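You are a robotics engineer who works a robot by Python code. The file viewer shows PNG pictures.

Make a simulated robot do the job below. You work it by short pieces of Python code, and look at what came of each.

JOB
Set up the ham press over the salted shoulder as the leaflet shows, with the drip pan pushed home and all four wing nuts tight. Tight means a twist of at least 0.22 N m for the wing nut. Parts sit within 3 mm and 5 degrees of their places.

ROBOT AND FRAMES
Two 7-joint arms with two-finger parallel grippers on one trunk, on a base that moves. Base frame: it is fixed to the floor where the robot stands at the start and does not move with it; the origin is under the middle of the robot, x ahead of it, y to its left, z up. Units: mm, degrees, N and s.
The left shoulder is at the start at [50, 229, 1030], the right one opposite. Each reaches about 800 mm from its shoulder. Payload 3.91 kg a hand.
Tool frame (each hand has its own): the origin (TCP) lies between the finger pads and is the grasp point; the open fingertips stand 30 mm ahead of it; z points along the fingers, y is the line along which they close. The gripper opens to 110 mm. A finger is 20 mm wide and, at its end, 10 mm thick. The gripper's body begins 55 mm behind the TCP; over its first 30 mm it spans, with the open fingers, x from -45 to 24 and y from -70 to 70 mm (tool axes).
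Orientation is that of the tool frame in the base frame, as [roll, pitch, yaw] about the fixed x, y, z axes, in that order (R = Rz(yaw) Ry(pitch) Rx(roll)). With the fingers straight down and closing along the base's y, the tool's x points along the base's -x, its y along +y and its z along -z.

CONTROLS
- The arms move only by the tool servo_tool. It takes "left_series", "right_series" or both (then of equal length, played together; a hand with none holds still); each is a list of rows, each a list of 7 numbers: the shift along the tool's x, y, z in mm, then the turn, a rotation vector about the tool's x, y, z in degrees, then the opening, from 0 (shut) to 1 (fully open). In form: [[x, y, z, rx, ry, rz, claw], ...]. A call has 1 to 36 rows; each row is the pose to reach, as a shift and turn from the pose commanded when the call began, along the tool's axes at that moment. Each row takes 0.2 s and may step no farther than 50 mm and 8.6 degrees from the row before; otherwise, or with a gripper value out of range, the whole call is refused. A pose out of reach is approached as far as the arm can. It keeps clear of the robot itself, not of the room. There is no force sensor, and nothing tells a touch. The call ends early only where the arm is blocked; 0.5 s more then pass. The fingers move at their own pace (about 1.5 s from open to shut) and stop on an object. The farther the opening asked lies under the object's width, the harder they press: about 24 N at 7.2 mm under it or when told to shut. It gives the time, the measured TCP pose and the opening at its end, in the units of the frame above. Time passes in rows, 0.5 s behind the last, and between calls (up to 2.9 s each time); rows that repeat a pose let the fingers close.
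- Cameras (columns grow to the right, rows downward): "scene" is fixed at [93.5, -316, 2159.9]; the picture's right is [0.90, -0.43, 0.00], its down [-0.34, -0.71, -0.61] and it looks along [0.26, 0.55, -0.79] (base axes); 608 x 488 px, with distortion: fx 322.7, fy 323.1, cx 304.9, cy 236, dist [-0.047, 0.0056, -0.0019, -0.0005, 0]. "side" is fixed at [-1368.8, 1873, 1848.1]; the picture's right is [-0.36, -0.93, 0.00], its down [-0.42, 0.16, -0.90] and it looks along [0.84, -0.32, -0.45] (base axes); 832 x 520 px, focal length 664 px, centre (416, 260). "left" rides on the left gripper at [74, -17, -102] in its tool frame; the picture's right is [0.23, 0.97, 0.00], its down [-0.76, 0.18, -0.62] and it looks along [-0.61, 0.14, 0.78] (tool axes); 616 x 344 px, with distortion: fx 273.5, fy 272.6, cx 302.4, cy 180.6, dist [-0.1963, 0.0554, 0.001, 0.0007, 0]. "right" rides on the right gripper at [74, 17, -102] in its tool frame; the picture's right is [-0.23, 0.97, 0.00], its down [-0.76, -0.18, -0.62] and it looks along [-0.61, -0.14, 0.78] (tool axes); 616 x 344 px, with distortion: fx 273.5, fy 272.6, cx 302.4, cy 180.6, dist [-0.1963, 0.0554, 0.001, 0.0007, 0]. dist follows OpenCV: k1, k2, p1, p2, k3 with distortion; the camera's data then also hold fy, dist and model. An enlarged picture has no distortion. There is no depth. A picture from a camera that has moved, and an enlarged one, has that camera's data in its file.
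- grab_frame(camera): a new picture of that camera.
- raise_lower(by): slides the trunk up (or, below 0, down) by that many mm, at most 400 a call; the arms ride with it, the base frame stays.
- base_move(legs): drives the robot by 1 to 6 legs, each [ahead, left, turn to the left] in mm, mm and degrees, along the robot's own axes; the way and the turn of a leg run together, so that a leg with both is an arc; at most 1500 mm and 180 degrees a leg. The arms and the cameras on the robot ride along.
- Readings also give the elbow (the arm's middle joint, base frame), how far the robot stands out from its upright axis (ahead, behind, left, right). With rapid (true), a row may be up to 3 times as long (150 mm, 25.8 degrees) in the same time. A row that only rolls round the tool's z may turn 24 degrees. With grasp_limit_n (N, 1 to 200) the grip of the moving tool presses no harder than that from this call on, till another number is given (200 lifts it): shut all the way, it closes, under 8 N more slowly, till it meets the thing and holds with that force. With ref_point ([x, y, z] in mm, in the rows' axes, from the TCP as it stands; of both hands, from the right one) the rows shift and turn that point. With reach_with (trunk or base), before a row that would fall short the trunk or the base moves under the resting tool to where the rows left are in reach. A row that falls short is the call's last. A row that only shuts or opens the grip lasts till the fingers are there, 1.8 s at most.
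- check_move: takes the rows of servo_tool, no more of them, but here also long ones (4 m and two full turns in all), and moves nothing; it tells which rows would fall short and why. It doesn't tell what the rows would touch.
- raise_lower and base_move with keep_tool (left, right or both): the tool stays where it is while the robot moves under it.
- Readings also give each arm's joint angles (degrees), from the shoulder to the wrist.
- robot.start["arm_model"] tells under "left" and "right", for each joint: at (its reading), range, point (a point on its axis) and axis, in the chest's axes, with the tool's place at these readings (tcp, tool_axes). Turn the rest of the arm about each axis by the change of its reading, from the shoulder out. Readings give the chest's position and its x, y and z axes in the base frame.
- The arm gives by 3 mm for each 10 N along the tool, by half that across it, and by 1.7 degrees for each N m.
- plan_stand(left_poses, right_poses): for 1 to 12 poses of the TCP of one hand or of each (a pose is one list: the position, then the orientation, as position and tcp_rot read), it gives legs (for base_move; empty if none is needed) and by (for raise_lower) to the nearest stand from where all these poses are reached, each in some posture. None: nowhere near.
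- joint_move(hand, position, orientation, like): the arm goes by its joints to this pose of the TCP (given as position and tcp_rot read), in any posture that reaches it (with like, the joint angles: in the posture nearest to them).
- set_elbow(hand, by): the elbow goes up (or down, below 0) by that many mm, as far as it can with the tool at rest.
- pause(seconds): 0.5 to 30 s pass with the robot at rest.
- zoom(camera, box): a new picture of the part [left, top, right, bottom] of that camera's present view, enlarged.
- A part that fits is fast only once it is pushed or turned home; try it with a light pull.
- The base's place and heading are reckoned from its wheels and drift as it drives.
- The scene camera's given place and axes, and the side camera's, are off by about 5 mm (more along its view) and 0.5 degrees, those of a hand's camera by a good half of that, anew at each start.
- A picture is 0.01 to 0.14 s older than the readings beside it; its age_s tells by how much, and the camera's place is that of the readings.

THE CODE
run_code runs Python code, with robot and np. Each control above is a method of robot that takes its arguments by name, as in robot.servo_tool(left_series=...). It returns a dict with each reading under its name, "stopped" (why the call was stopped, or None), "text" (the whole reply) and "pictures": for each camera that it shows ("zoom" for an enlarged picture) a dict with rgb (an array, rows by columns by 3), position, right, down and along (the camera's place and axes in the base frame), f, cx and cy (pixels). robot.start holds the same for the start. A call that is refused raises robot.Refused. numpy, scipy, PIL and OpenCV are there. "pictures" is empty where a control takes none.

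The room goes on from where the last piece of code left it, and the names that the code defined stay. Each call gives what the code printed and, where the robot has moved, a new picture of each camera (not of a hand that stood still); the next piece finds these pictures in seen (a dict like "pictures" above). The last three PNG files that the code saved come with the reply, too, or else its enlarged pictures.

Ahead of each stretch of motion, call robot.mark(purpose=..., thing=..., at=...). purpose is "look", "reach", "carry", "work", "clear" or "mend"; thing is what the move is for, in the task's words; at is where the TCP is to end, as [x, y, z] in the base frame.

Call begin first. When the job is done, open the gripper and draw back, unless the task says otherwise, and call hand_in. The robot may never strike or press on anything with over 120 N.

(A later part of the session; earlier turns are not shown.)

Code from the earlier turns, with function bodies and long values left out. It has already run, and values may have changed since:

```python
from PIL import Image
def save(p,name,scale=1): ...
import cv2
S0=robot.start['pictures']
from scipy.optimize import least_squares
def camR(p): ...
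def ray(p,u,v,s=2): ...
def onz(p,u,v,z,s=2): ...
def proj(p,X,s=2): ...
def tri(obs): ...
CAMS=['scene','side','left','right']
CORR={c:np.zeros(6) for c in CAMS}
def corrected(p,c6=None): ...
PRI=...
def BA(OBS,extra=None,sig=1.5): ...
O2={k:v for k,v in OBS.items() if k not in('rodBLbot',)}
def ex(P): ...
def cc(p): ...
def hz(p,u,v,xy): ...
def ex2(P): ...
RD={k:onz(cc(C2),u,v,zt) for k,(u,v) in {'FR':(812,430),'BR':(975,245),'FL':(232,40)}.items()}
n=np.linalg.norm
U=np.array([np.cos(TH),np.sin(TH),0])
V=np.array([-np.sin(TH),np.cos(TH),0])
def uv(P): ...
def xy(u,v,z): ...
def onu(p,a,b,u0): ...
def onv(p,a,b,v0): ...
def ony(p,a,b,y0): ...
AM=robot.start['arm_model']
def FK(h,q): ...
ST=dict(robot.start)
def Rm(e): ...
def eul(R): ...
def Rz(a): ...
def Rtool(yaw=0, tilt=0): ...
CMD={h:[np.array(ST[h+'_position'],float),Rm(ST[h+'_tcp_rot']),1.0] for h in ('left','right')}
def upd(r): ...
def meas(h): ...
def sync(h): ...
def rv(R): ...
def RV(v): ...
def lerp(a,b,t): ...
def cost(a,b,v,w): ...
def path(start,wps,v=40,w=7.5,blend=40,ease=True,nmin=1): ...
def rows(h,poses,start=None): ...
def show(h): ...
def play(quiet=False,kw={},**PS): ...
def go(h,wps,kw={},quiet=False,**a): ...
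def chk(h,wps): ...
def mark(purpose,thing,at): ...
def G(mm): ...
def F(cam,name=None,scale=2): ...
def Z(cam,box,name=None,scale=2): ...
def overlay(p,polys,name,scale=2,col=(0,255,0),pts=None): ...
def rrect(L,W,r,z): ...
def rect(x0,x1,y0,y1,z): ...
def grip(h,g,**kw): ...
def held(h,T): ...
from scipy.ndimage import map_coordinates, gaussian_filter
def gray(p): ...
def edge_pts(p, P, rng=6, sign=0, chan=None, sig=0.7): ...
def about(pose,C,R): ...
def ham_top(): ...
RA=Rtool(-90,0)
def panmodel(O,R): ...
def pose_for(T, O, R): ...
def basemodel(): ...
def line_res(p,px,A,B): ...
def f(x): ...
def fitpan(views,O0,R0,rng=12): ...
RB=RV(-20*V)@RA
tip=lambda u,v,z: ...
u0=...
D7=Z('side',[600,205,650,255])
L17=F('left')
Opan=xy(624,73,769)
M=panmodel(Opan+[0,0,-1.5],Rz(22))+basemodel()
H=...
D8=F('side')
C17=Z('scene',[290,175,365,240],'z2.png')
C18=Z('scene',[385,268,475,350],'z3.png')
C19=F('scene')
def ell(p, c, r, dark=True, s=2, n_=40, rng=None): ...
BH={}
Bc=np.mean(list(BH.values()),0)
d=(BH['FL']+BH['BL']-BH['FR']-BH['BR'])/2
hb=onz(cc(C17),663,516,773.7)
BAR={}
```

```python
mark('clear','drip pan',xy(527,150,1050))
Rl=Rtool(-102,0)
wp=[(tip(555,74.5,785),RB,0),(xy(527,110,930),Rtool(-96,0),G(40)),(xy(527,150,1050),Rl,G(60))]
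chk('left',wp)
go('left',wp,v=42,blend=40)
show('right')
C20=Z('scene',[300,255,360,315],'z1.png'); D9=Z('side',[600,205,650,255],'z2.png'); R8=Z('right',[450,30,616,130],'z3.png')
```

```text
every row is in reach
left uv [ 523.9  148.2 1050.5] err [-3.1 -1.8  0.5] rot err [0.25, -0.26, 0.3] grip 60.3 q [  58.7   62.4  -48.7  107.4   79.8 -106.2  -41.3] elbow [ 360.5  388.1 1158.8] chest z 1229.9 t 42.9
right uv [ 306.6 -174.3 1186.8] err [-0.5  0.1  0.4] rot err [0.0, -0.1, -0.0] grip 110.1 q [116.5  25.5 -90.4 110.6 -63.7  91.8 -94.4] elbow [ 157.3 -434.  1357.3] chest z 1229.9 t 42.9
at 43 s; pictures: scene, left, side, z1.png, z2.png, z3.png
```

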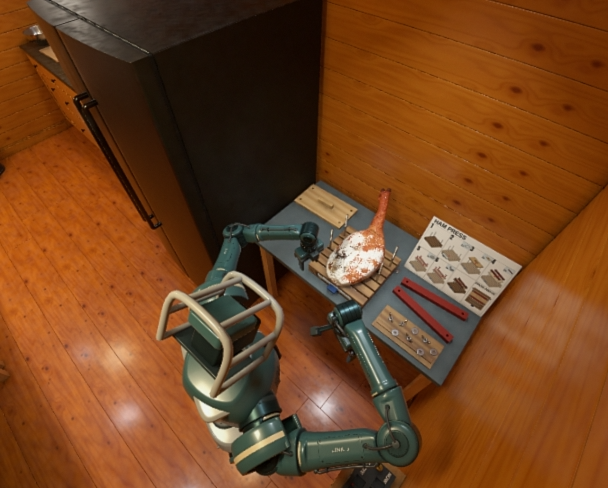

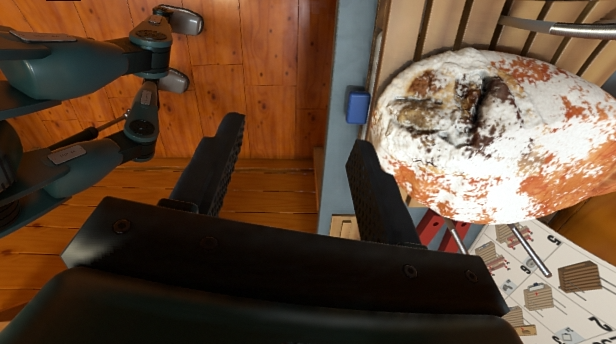

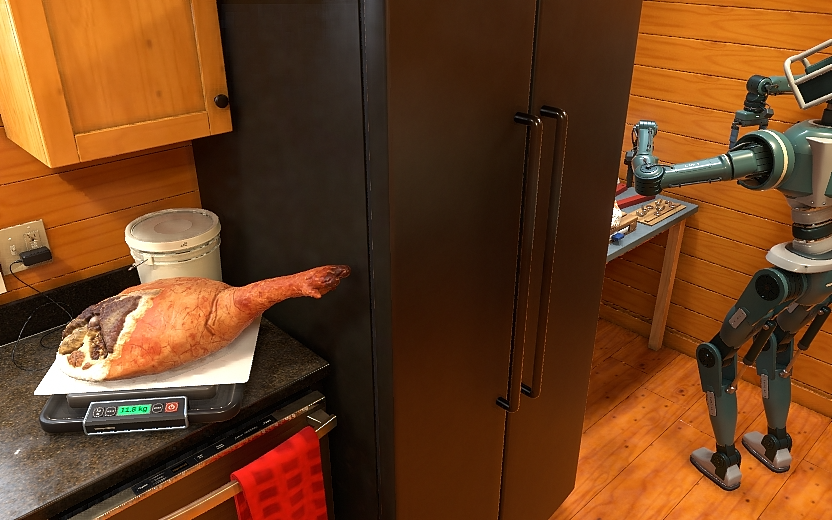

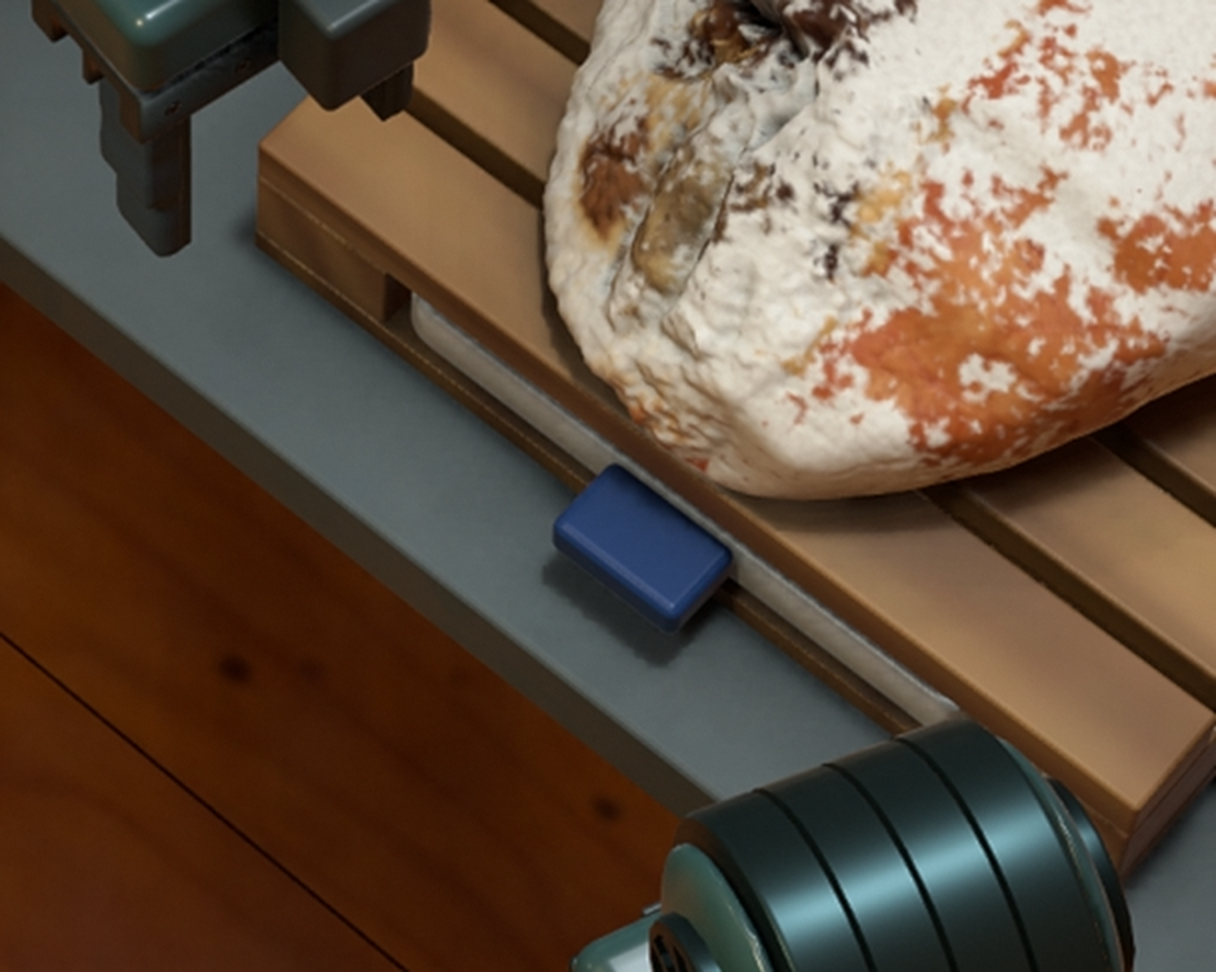

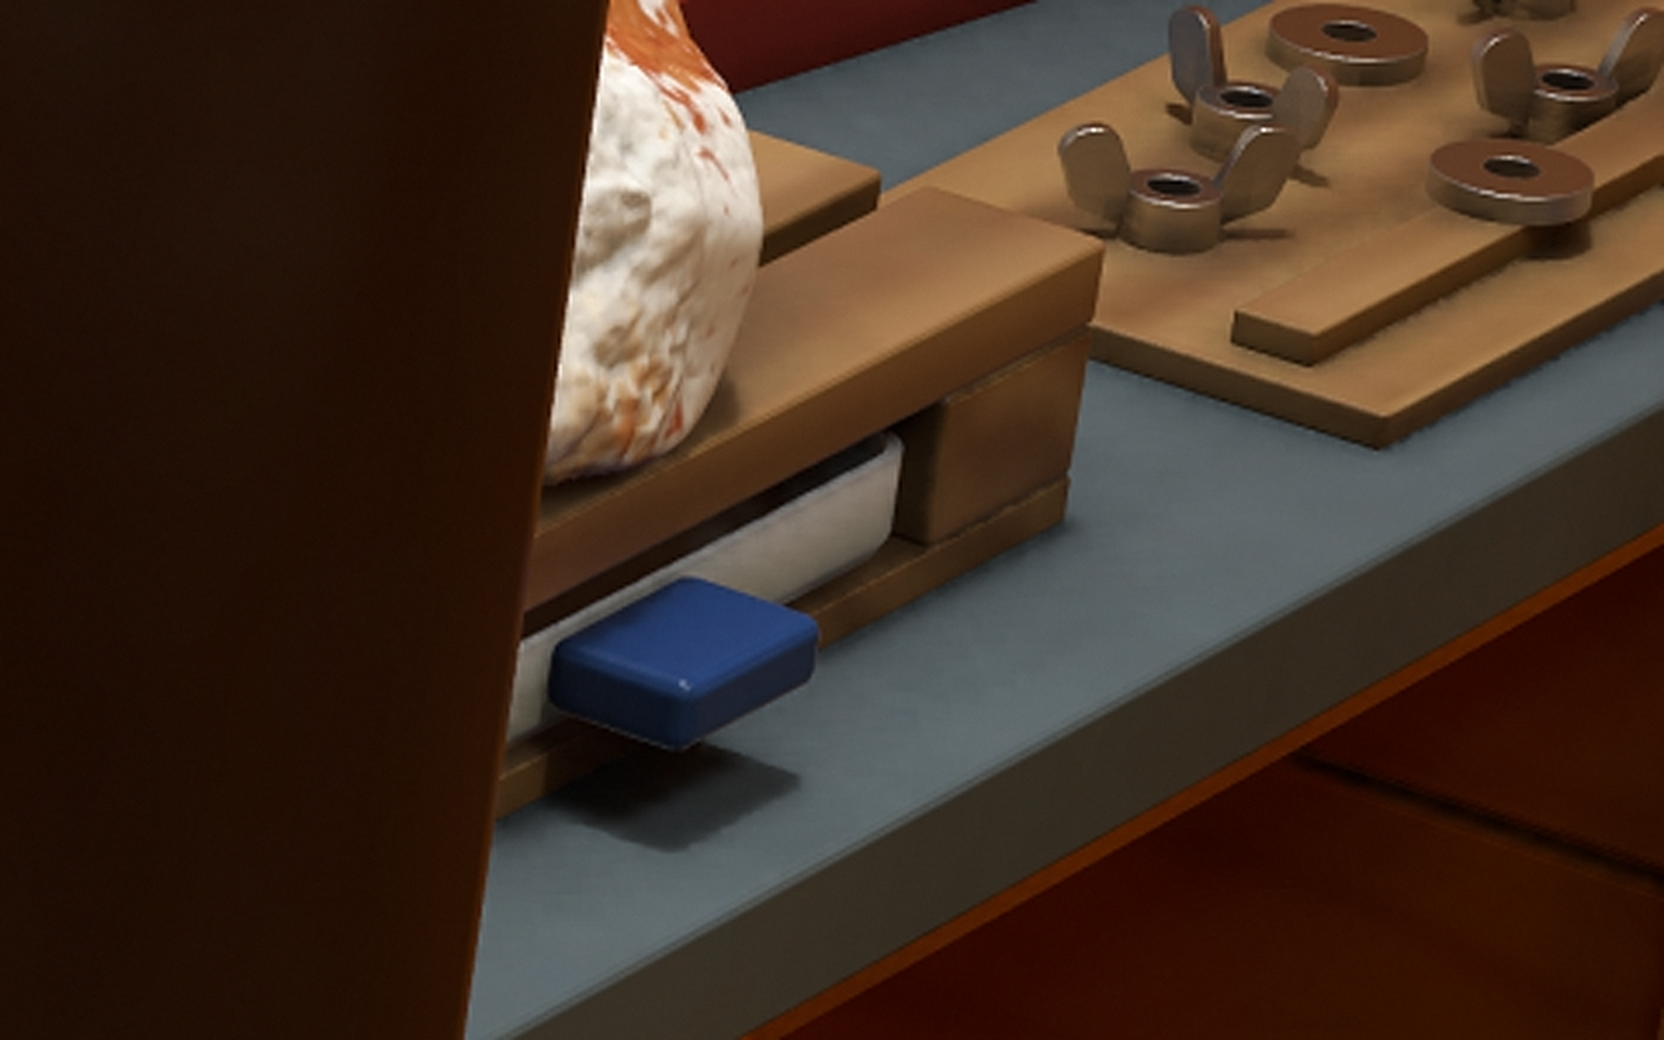

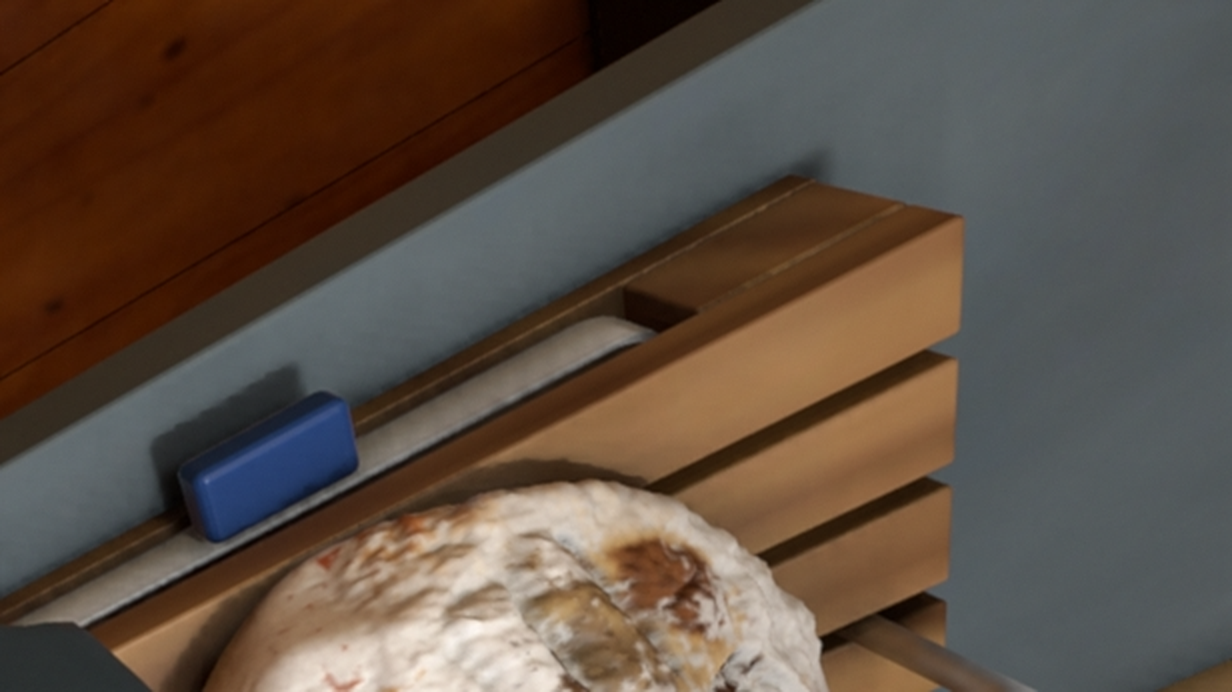

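```python
Lr1=Z('left',[430,200,570,290],'z1.png'); Lr2=Z('left',[490,0,616,70],'z2.png')
Cr=Z('scene',[322,222,408,290],'z3.png')
Cr_L=Z('scene',[322,222,352,252]); Cr_R=Z('scene',[374,240,404,275])
PRE={h:meas(h) for h in CMD}
mark('reach','pressing board',xy(1020,456,806))
r=upd(robot.base_move(legs=[[408,183,15]])); print(r['text'])
for h in CMD: sync(h); show(h)
print(uv(list(ST['robot x, y, heading'][:2])+[0]))
```

```text
clock: 50.0
left_position: [681.5, 621.7, 1051.5]
left_tcp_rot: [179.7, -0.2, 113.1]
left_grip_width: 60.3
left_joint angles: [58.7, 62.3, -48.7, 107.4, 79.8, -106.3, -41.3]
left_elbow: [412.7, 732.9, 1159.9]
right_position: [686.4, 233.4, 1186.5]
right_tcp_rot: [180.0, 0.0, -167.1]
right_grip_width: 110.1
right_joint angles: [116.5, 25.5, -90.4, 110.6, -63.7, 91.8, -94.4]
right_elbow: [714.1, -65.4, 1358.2]
trunk travel left (down, up): [-450.0, 53.0]
robot x, y, heading: [335.5, 200.1, 12.9]
stands out: [490.0, 295.0, 568.0, 398.0]
chest position: [335.6, 201.6, 1230.9]
chest axes: [[0.9747, 0.2233, 0.0], [-0.2233, 0.9747, 0.0], [0.0, 0.0, 1.0]]
stopped in leg 1: the robot was blocked (the scanner: something stands in the base's way); the commanded pose is now the measured one
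left uv [ 864.8  321.1 1051.5] err [0. 0. 0.] rot err [0.0, 0.0, 0.0] grip 60.3 q [  58.7   62.3  -48.7  107.4   79.8 -106.3  -41.3] elbow [ 657.2  524.9 1159.9] chest z 1230.9 t 50.0
right uv [ 723.9  -40.7 1186.5] err [0. 0. 0.] rot err [0.0, 0.0, 0.0] grip 110.1 q [116.5  25.5 -90.4 110.6 -63.7  91.8 -94.4] elbow [ 637.6 -328.1 1358.2] chest z 1230.9 t 50.0
[386.   59.8   0. ]
at 50 s; pictures: scene, right, left, side, z1.png, z2.png, z3.png
```

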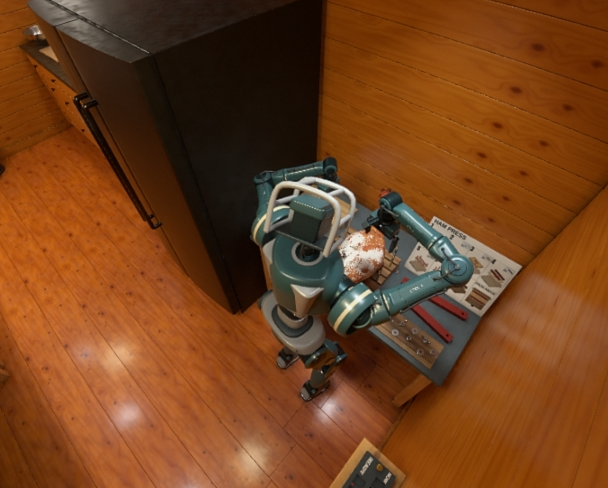

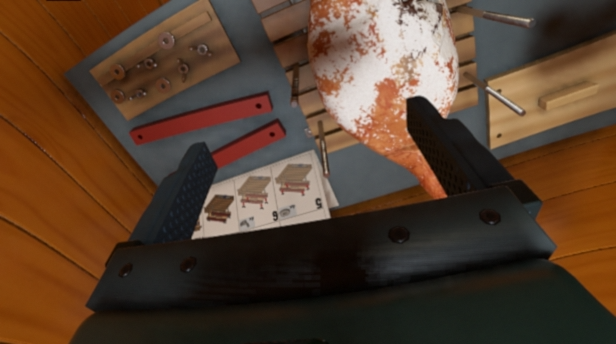

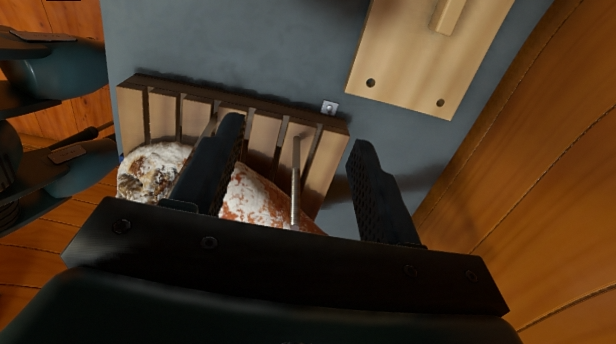

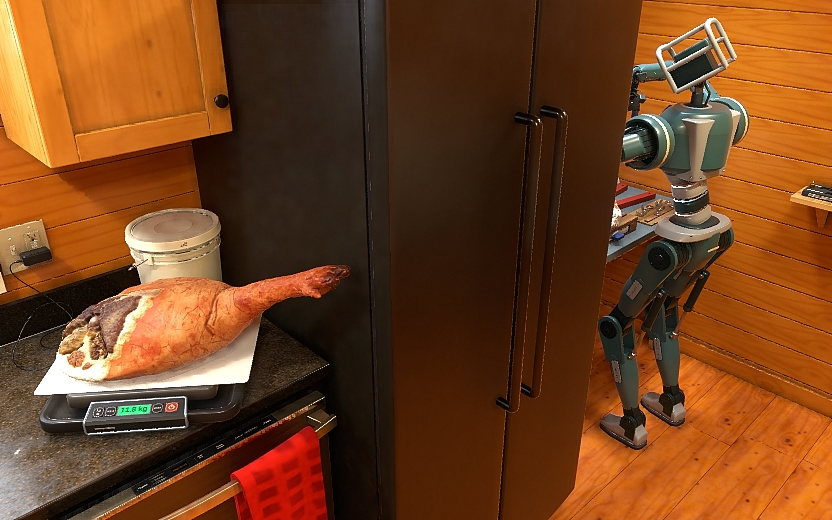

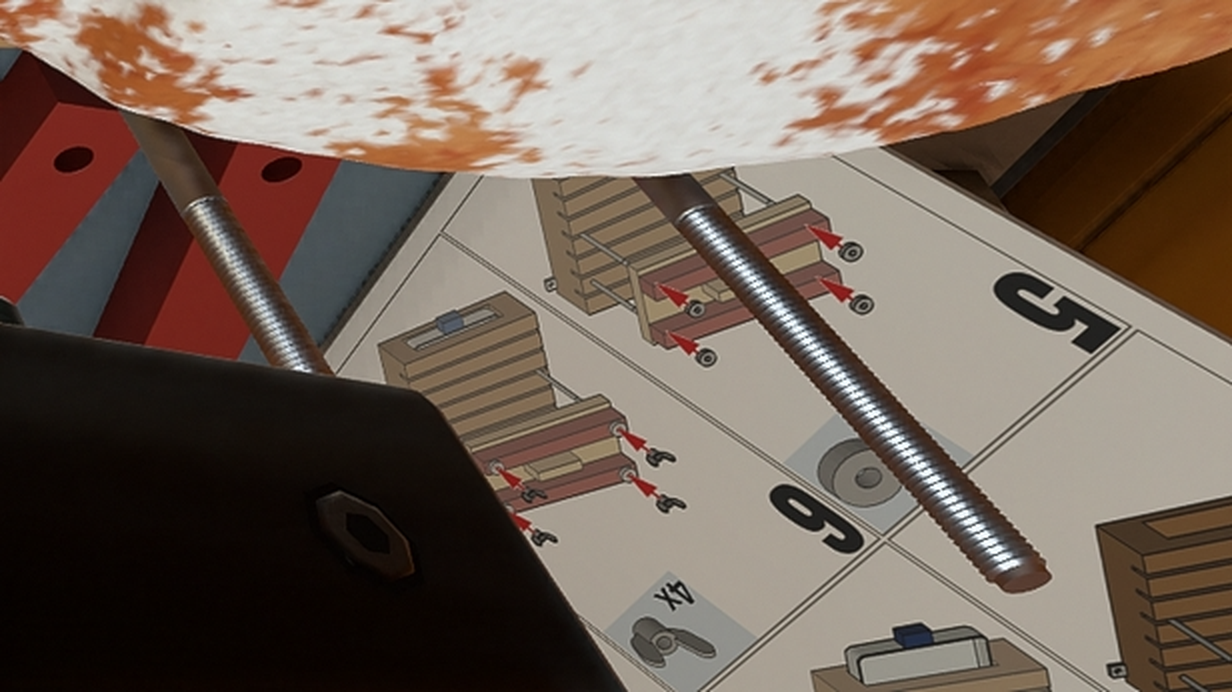

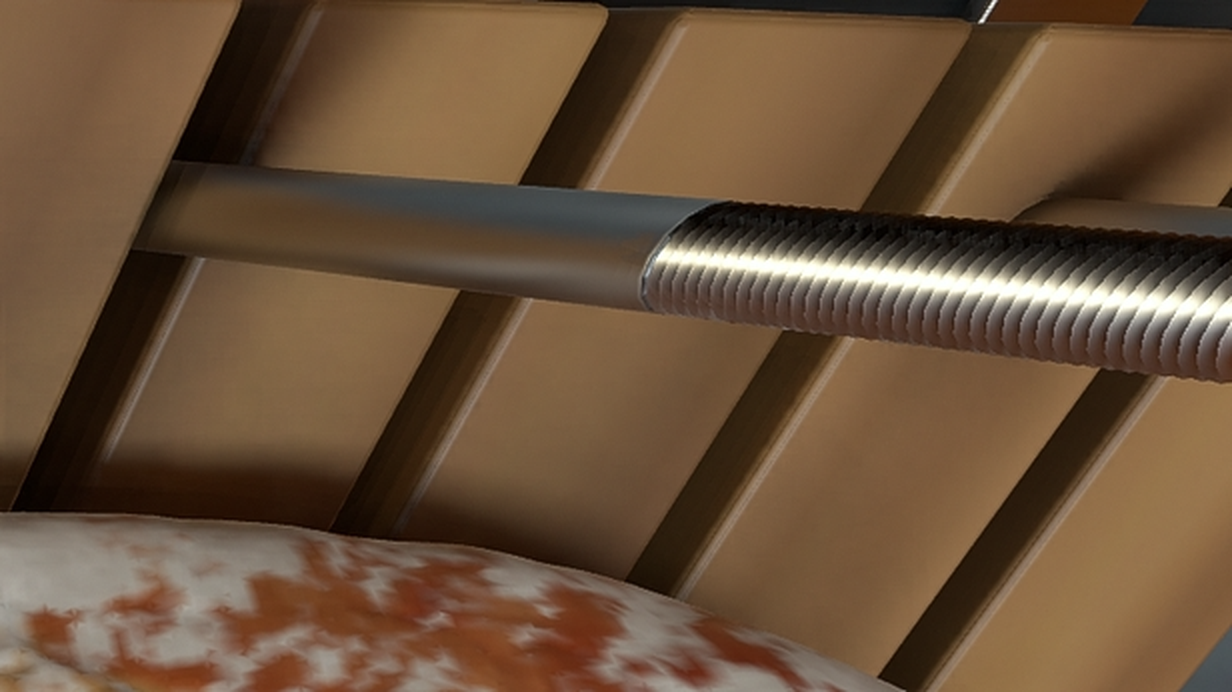

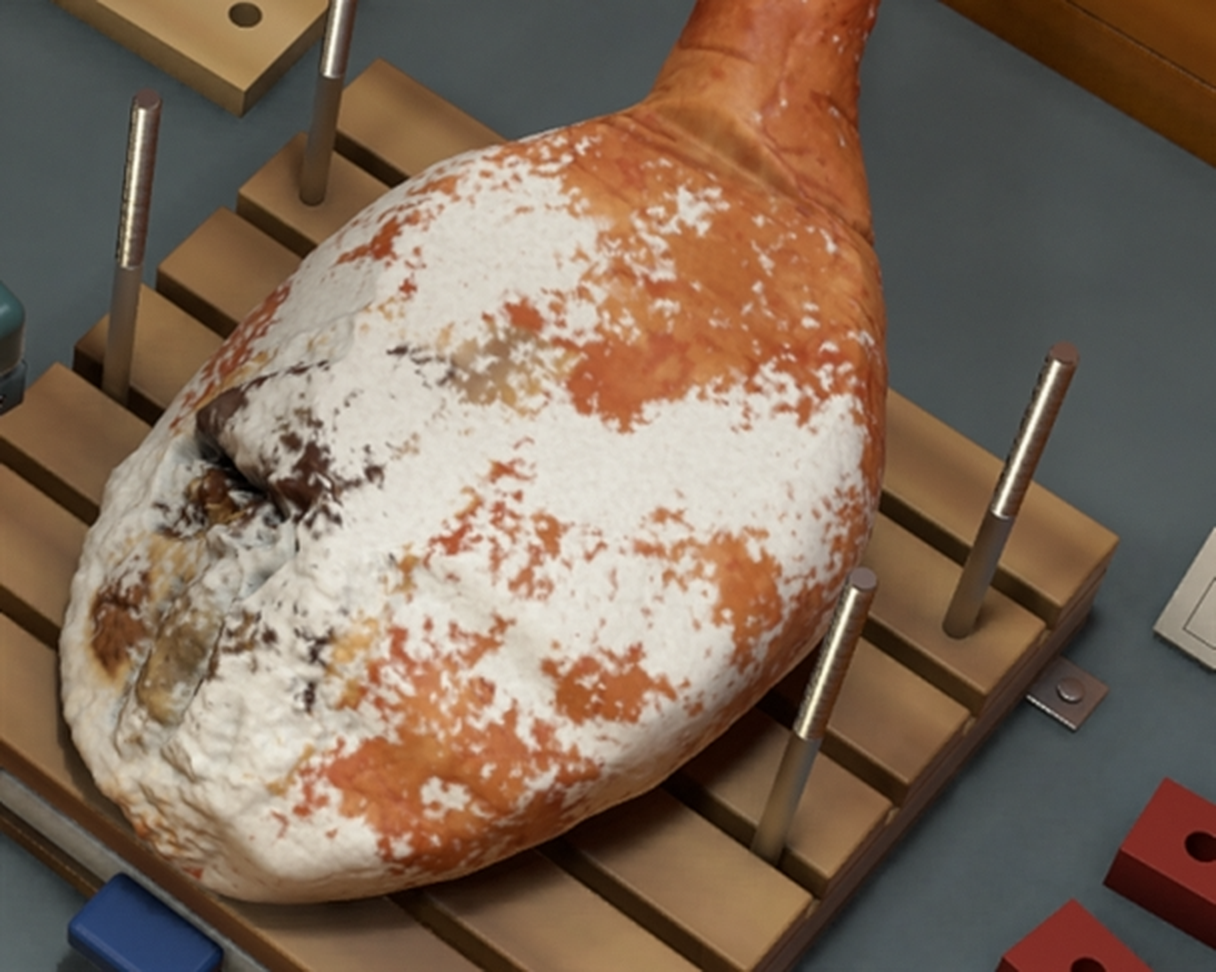

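```python
def sheet(ims,name,cols=2):
    w=max(i.width for i in ims); h=max(i.height for i in ims); rws=(len(ims)+cols-1)//cols
    S=Image.new('RGB',(w*cols,h*rws))
    for k,i in enumerate(ims): S.paste(i,((k%cols)*w,(k//cols)*h))
    S.save(name)
def pil(p): return Image.fromarray(np.array(p['rgb']).astype(np.uint8))
def ZP(cam,P,w=100,base=None):
    b=base or F(cam); a,c=proj(cc(b),P,1); H_,W_=b['rgb'].shape[:2]; h=w*H_/W_
    a=np.clip(a,w/2,W_-w/2); c=np.clip(c,h/2,H_-h/2)
    p=Z(cam,[a-w/2,c-h/2,a+w/2,c+h/2]); return p
Rb=F('right'); Lb_=F('left')
RZ={k:ZP('right',RD[k],100,Rb) for k in RD}
for k in RD: print(k,proj(cc(RZ[k]),RD[k],1),RZ[k]['f'])
sheet([pil(RZ[k]) for k in ('FR','FL','BR','BL')],'z1.png')
LZ={'BL':ZP('left',RD['BL']-[0,0,20],110,Lb_),'hFR':ZP('left',BH['FR'],100,Lb_),'hBR':ZP('left',BH['BR'],100,Lb_),'base':ZP('left',xy(624,237.6,816),100,Lb_)}
sheet([pil(LZ[k]) for k in LZ],'z2.png')
R9=Z('right',[60,0,300,170],'z3.png')
```

```text
FR [310.7 180. ] 1558.7
BR [304.7 174.7] 1661.5
FL [333.2  75.8] 1246.9
BL [307.1 176.7] 1199.4
at 50 s; pictures: z1.png, z2.png, z3.png
```

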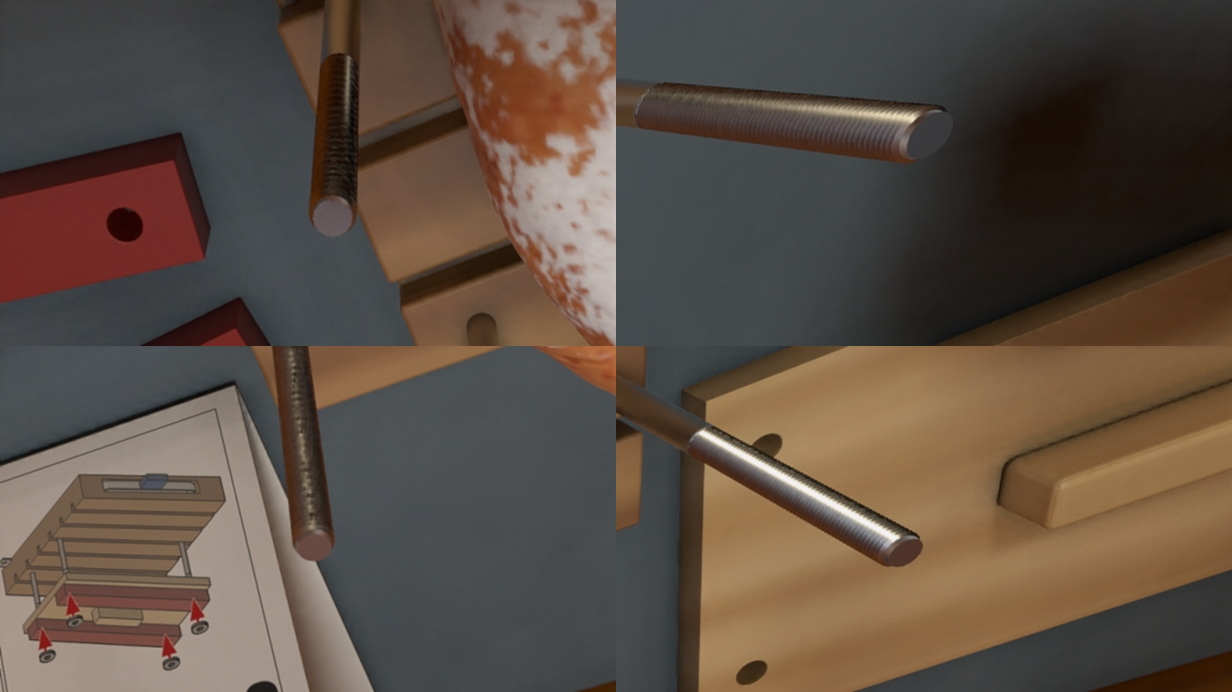

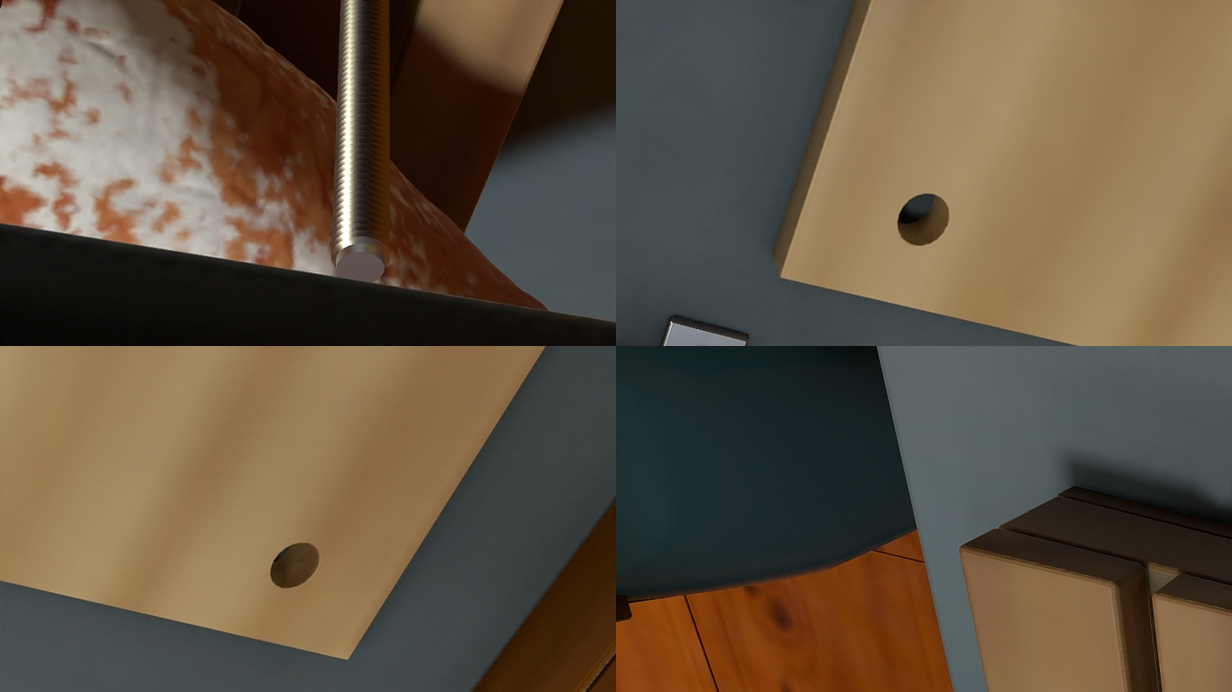

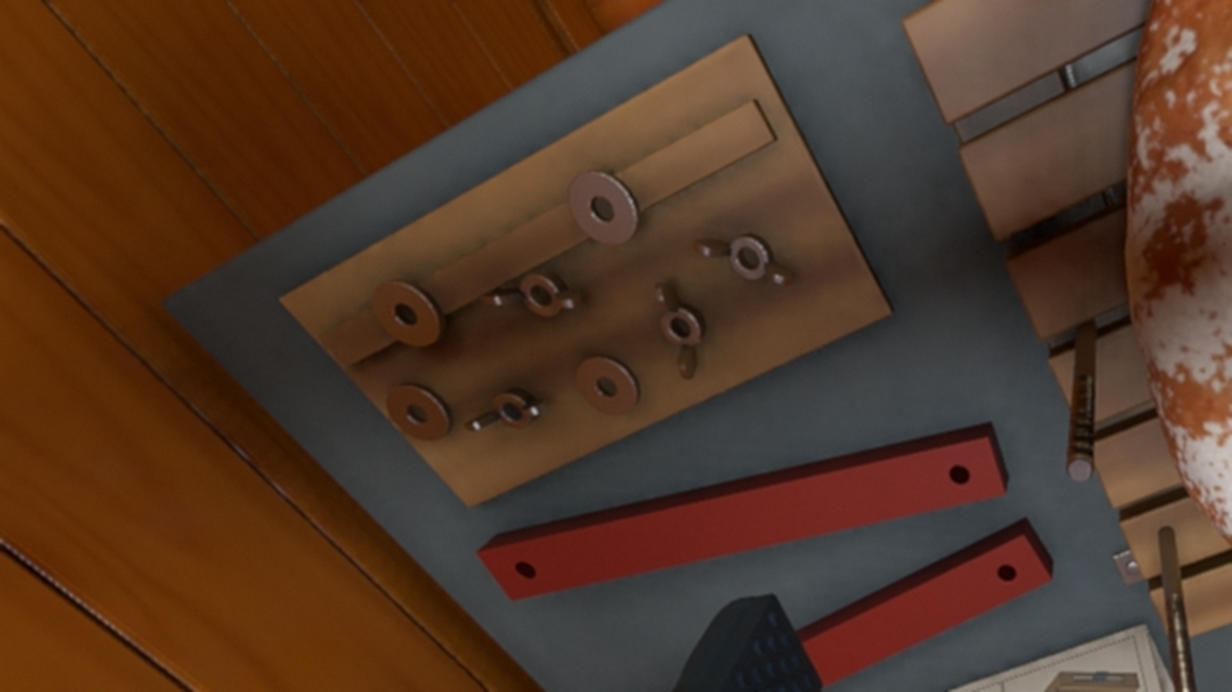

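```python
DR=np.zeros(3)  # drift: world -> odometry frame (dx,dy,deg) about DC
DC=xy(820,72,0)
for p in list(RZ.values())+list(LZ.values())+[R9,Rb,Lb_]: p['ep']=1
def corrected(p,c6=None,dr=None,nu=None):
    c6=CORR[p['cam']] if c6 is None else c6
    dr=DR if dr is None else dr
    if nu is not None: c6=c6+nu
    R=camR(p); q=dict(p); R2=R@RV(c6[3:]); pos=np.array(p['position'],float)+R@c6[:3]
    if p.get('ep',0)==0 or p['cam'] in('scene','side'):
        Rd=Rz(dr[2]); pos=Rd@(pos-DC)+DC+[dr[0],dr[1],0]; R2=Rd@R2
    q['position']=pos; q['right'],q['down'],q['along']=R2.T; return q
O3={k:list(v) for k,v in O2.items()}
def add(k,p,a,b,s=1): O3.setdefault(k,[]).append((p,a*s,b*s))
O3['rFL']=O3.pop('rodFLtop')[1:]
add('rFR',RZ['FR'],333,215.5,2); add('rFL',RZ['FL'],314,133,2); add('rBR',RZ['BR'],314,199,2); add('rBL',RZ['BL'],289,205,2); add('rBL',LZ['BL'],360,265,2)
add('rFL',Cr,146,100); add('rBR',Cr,1063,352); add('rFR',Cr,863,578); add('rBL',C17,905,592); add('rFL',C17,680,798); add('rBR',Lr1,1024,575)
add('bdFR',LZ['hFR'],307,219,2); add('bdBR',LZ['hBR'],294,219,2); add('bdBR',C17,962.5,532.8); add('bdBR',RZ['BL'],135,326,2); add('bdcFR',LZ['hFR'],164,277,2); add('bdcBR',LZ['hBR'],348,313,2)
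add('baseFLtop',LZ['base'],345,203,2); add('baseFLb',LZ['base'],460,141,2); add('bar1L',RZ['FR'],125,224,2)
for k,c in {'W1':(603,208),'W3':(405,314),'W4':(417,412),'W2':(607,386),'N1':(749,257),'N2':(682,326),'N3':(541,295),'N4':(512,408),'bar1R':(525,570),'bar2L':(1007,572),'trayFL':(748,36),'trayFR':(280,299),'trayBL':(889,314),'tabFR':(163,302)}.items(): add(k,R9,*c)
add('bar2L',C18,330,158.7)
from scipy.sparse import lil_matrix
def BA2(OBS,extra=None,sig=1.5,init=None):
    global DR,NU
    ks=list(OBS); X0=np.array([init[k] if init and k in init else tri([(corrected(p),a,b) for p,a,b in OBS[k]])[0] for k in ks])
    key=lambda p:(p['cam'],)+tuple(np.round(p['position'],1))
    poses=sorted({key(p) for k in ks for p,_,_ in OBS[k] if p['cam'] in('left','right')}); pi={k:i for i,k in enumerate(poses)}; m=27+6*len(poses)
    pics={}
    for j,k in enumerate(ks):
        for p,a,b in OBS[k]: pics.setdefault(id(p),[p,[],[]]); pics[id(p)][1].append(j); pics[id(p)][2].append((a,b))
    NS=np.array([.5,.5,.5,.12,.12,.12])
    def f(x):
        cs={c:x[6*i:6*i+6] for i,c in enumerate(CAMS)}; dr=x[24:27]; nu=x[27:m].reshape(-1,6); X=x[m:].reshape(-1,3)
        r=[cs[c]/PRI[c] for c in CAMS]+[dr/[15,15,2],(nu/NS).ravel()]
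        for p,js,uvs in pics.values():
            q=corrected(p,cs[p['cam']],dr,nu[pi[key(p)]] if key(p) in pi else None)
            r.append(((np.atleast_2d(proj(q,X[js]))-uvs)/sig).ravel())
        if extra: r.append(np.array(extra(dict(zip(ks,X)))))
        return np.concatenate(r)
    s=least_squares(f,np.r_[np.concatenate([CORR[c] for c in CAMS]),DR,np.zeros(6*len(poses)),X0.ravel()],loss='soft_l1',f_scale=2,max_nfev=40)
    for i,c in enumerate(CAMS): CORR[c]=s.x[6*i:6*i+6]
    DR=s.x[24:27]; NU={k:s.x[27+6*i:33+6*i] for k,i in pi.items()}
    return dict(zip(ks,s.x[m:].reshape(-1,3)))
def ex3(P):
    P=dict(P); P['rodFLtop']=P['rFL']; e=ex2(P)
    for k in ('rFR','rBR','rBL'): e.append((P[k][2]-P['rFL'][2])/0.2)
    e.append((P['bdBR'][2]-P['bdFL'][2])/.3); e.append((P['bar2L'][2]-P['bar1L'][2])/.3)
    e+=list((P['rFL']-P['rFR']-P['rBL']+P['rBR'])[:2]/.2); e.append((P['rFL']-P['rFR'])@(P['rBR']-P['rFR'])/284/.2)
    e.append((n(P['rFL']-P['rFR'])-n(P['bar1L']-P['bar1R']))/.4); e.append((n(P['rFL']-P['rFR'])-n(P['bdFL']-P['bdFR']))/.4)
    return e
PT=BA2(O3,ex3)
for c in CAMS: print(c,np.round(CORR[c],2).tolist())
print('drift',np.round(DR,2).tolist()); 
for k in NU: print(k,np.round(NU[k],2).tolist())
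for k in PT: print(k,uv(PT[k]),[np.round(proj(corrected(p,nu=NU.get((p['cam'],)+tuple(np.round(p['position'],1)))),PT[k])-[a,b],0).astype(int).tolist() for p,a,b in O3[k]])
```

```text
scene [0.85, -6.24, -0.03, -0.39, 0.33, 0.28]
side [0.07, -0.12, 2.81, 0.08, 0.21, 0.16]
left [1.33, -2.25, -1.94, -0.02, 0.33, -0.37]
right [-1.25, -0.07, 1.28, -0.33, -0.1, 0.12]
drift [6.76, 2.1, -0.39]
('left', np.float64(352.0), np.float64(250.7), np.float64(1237.8)) [0.01, -0.01, -0.13, -0.04, -0.01, -0.09]
('left', np.float64(399.0), np.float64(400.7), np.float64(1153.3)) [-0.03, 0.03, 0.02, -0.01, -0.02, 0.01]
('left', np.float64(635.3), np.float64(681.7), np.float64(1152.7)) [0.07, -0.1, 0.07, 0.04, 0.09, 0.0]
('right', np.float64(274.8), np.float64(-30.0), np.float64(1289.9)) [0.03, 0.05, 0.02, -0.12, -0.04, -0.03]
('right', np.float64(611.8), np.float64(234.0), np.float64(1290.0)) [-0.07, -0.05, 0.0, 0.04, 0.02, 0.06]
W1 [ 634.1 -272.6  781.3] [[0, -1], [1, 1], [1, 1], [-1, 0]]
W2 [ 703.8 -335.9  773.8] [[0, 0], [0, 1], [0, 0], [0, 0]]
W3 [ 633.  -402.3  781.4] [[1, 0], [0, -1], [1, 0], [0, 1], [1, 0]]
W4 [ 674.3 -446.1  773.8] [[-1, 1], [0, 0], [0, -1], [1, 1], [0, 1]]
N1 [ 680.  -221.   778.1] [[0, -1], [0, 0], [1, 1], [-1, 0]]
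N2 [ 694.1 -275.   778. ] [[-1, 0], [1, 1], [1, 2], [-1, 1]]
N3 [ 653.3 -331.7  778. ] [[0, 1], [1, -2], [-1, 0], [-2, 4], [1, 0]]
N4 [ 693.5 -391.3  778.2] [[0, 0], [1, 0], [2, 1], [1, 2]]
tabFR [ 576.5 -535.2  759.8] [[0, 1], [-2, -1], [0, -1], [-1, -2]]
trayFR [ 601.3 -468.9  767. ] [[0, 1], [-1, 1], [0, 0], [1, -1], [1, 0]]
trayFL [ 603.4 -170.2  766.7] [[1, -2], [0, 0], [0, 0], [-2, -2]]
trayBL [ 732.7 -170.9  766.9] [[1, -1], [-1, -1], [-1, 0], [2, -1]]
baseFRtop [628.8 -93.1 817.4] [[0, 0], [0, -1], [0, -3]]
baseFLtop [630.6 235.3 817.9] [[-2, -1], [1, 0], [0, -1]]
bar1L [ 821.6 -174.5  785.7] [[0, 0], [1, 0], [0, -1], [0, 0]]
bar1R [ 772.7 -454.7  785.7] [[0, 1], [0, -1], [1, 0]]
rodFLmid [771.7 212.8 892.5] [[0, -4], [0, 0], [0, -2]]
rodBLmid [887.2 211.5 892.8] [[-1, -2], [-2, -1]]
bdFL [961.7 589.2 775.6] [[0, 1], [0, 1]]
bdBL [1078.2  593.5  775.6] [[0, 0], [-1, 0]]
bdFR [972.  304.7 775.6] [[0, 1], [0, 1], [0, 0]]
bdcFL [930.7 611.4 775.5] [[0, 0], [0, 1]]
bdcFR [941.1 280.6 775.5] [[0, 2], [1, 1], [1, 0]]
bdcBR [1121.2  287.3  775.6] [[0, -1], [-1, 2], [0, 0]]
bdcFRb [941.5 280.5 760. ] [[-1, 1], [0, 0]]
baseFLb [630.8 235.8 759.7] [[0, 0], [0, -1], [0, 1]]
baseFRb [628.8 -93.3 759.9] [[0, -1], [-1, 0]]
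trayFLb [ 603.4 -170.3  760. ] [[-1, 0], [-1, -1]]
rFL [771.9 213.4 983.9] [[1, 0], [1, -1], [-1, 0], [0, -2], [0, 2]]
rFR [770.7 -71.1 983.9] [[0, 0], [-1, 1]]
rBR [886.9 -71.7 983.9] [[0, -1], [2, 0], [0, 0]]
rBL [888.2 212.9 983.8] [[1, 1], [0, 0], [0, 1]]
bdBR [1088.4  308.8  775.5] [[0, 0], [1, 0], [0, 0]]
bar2L [ 889.8 -178.2  785.7] [[-1, 1], [-1, 0]]
at 50 s; pictures: none, as the robot has not moved
```

```python
EP=1
def F(cam,name=None,scale=2):
    p=robot.grab_frame(camera=cam)['pictures'][cam]; p['cam']=cam; p['ep']=EP
    if name: save(p,name,scale)
    return p
def Z(cam,box,name=None,scale=2):
    p=robot.zoom(camera=cam,box=[float(b) for b in box])['pictures']['zoom']; p['cam']=cam; p['ep']=EP
    if name: save(p,name,scale)
    return p
ROD={k:PT['r'+k].copy() for k in ('FL','FR','BL','BR')}
Bc=np.mean([PT['bd'+k] for k in ROD],0); d=PT['bdFL']+PT['bdBL']-PT['bdFR']-PT['bdBR']; Byaw=np.degrees(np.arctan2(-d@U,d@V)); print(uv(Bc),Byaw)
# mount of the hand cameras in the tool frame
MOUNT={}
for h,b in (('left',Lb_),('right',Rb)):
    P,R=meas(h); MOUNT[h]=(R.T@(b['position']-P),R.T@camR(b)); print(h,MOUNT[h][0])
def vcam(h,P,R):
    q=dict(Rb if h=='right' else Lb_); q['position']=P+R@MOUNT[h][0]; q['right'],q['down'],q['along']=(R@MOUNT[h][1]).T; return cc(q)
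for P,R in ((xy(720,-230,1150),Rtool(-9,12)),(xy(720,-220,1130),Rtool(10,15)),(xy(740,-220,1130),RV(15*U)@Rtool(10,15))):
    print([proj(vcam('right',P,R),ROD[k]+[0,0,20],1).round() for k in ROD]); chk('right',[(P,R,1)])
RBd=Rtool(-90+Byaw,0)
chk('left',[(Bc*[1,1,0]+[0,0,985],RBd,G(60)),(Bc*[1,1,0]+[0,0,958],RBd,G(60)),(xy(990,440,1040),RBd,0),(xy(890,330,1060),RBd,0),(xy(829,71,1045),RA,0),(xy(829,71,960),RA,0)]);
```

```text
[1025.1  449.1  775.6] 2.060167746887654
left [  73.7  -18.4 -101. ]
right [  72.6   17.2 -103.5]
[array([ 5113., -2203.]), array([479.,  34.]), array([1037.,  -44.]), array([472., 125.])]
every row is in reach
[array([774.,  59.]), array([452.,  88.]), array([596., 152.]), array([420., 164.])]
every row is in reach
[array([598.,  19.]), array([409.,  51.]), array([533.,  98.]), array([388., 136.])]
every row is in reach
every row is in reach
at 50 s; pictures: scene, side
```

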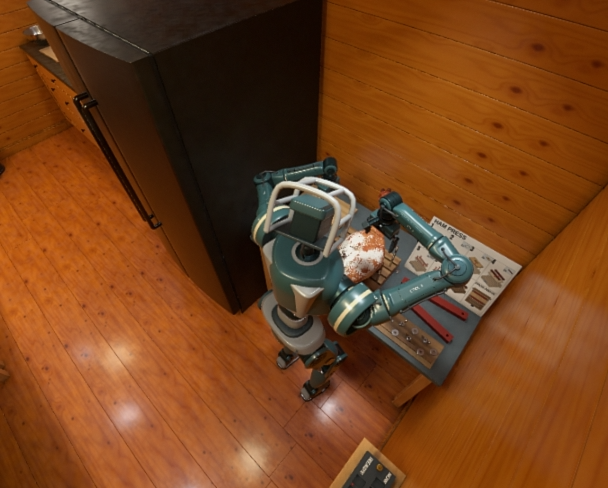

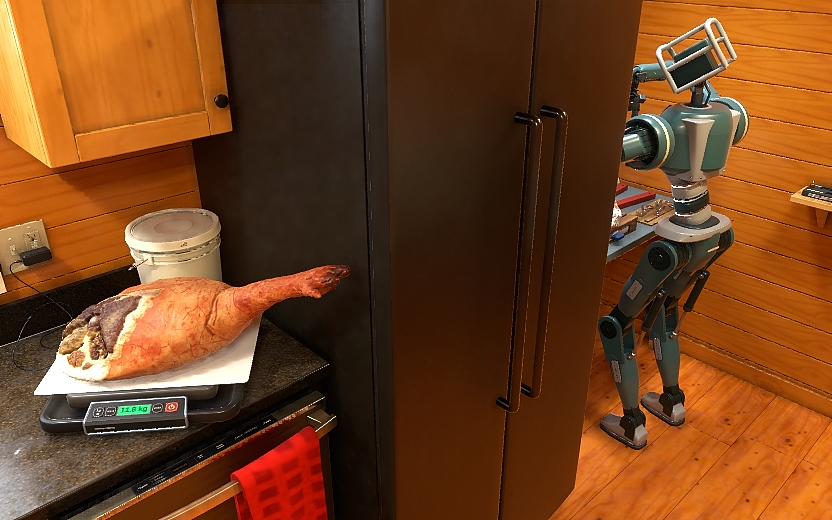

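```python
Pobs=xy(740,-220,1135); Robs=RV(18*U)@Rtool(8,15)
print([proj(vcam('right',Pobs,Robs),ROD[k]+[0,0,20],1).round() for k in ROD])
Bxy=Bc*[1,1,0]
mark('reach','pressing board',Bxy+[0,0,808])
pl=path(CMD['left'],[(xy(985,410,1040),RBd,G(56)),(Bxy+[0,0,985],RBd,G(56))],v=36,blend=60)
pr=path(CMD['right'],[(Pobs,Robs,1)],v=30,w=5)
play(left=pl,right=pr)
L20=F('left','z1.png'); R10=F('right','z2.png')
```

```text
[array([580.,   1.]), array([398.,  43.]), array([524.,  82.]), array([383., 128.])]
left uv [1027.   448.9  983.7] err [ 2.  -0.2 -1.3] rot err [-0.13, 0.05, 0.04] grip 56.4 q [ 70.1  44.1 -53.9  43.1  64.4 -94.1 -85.2] elbow [ 723.9  446.4 1161.2] chest z 1229.9 t 52.0
right uv [ 740.7 -219.1 1137.7] err [0.7 0.9 2.7] rot err [0.17, -0.23, -0.15] grip 110.1 q [ 102.8   71.6  -87.8  124.   -75.2   74.8 -141.3] elbow [ 467.2 -475.7 1253.2] chest z 1229.9 t 52.0
at 52 s; pictures: scene, right, left, side, z1.png, z2.png
```

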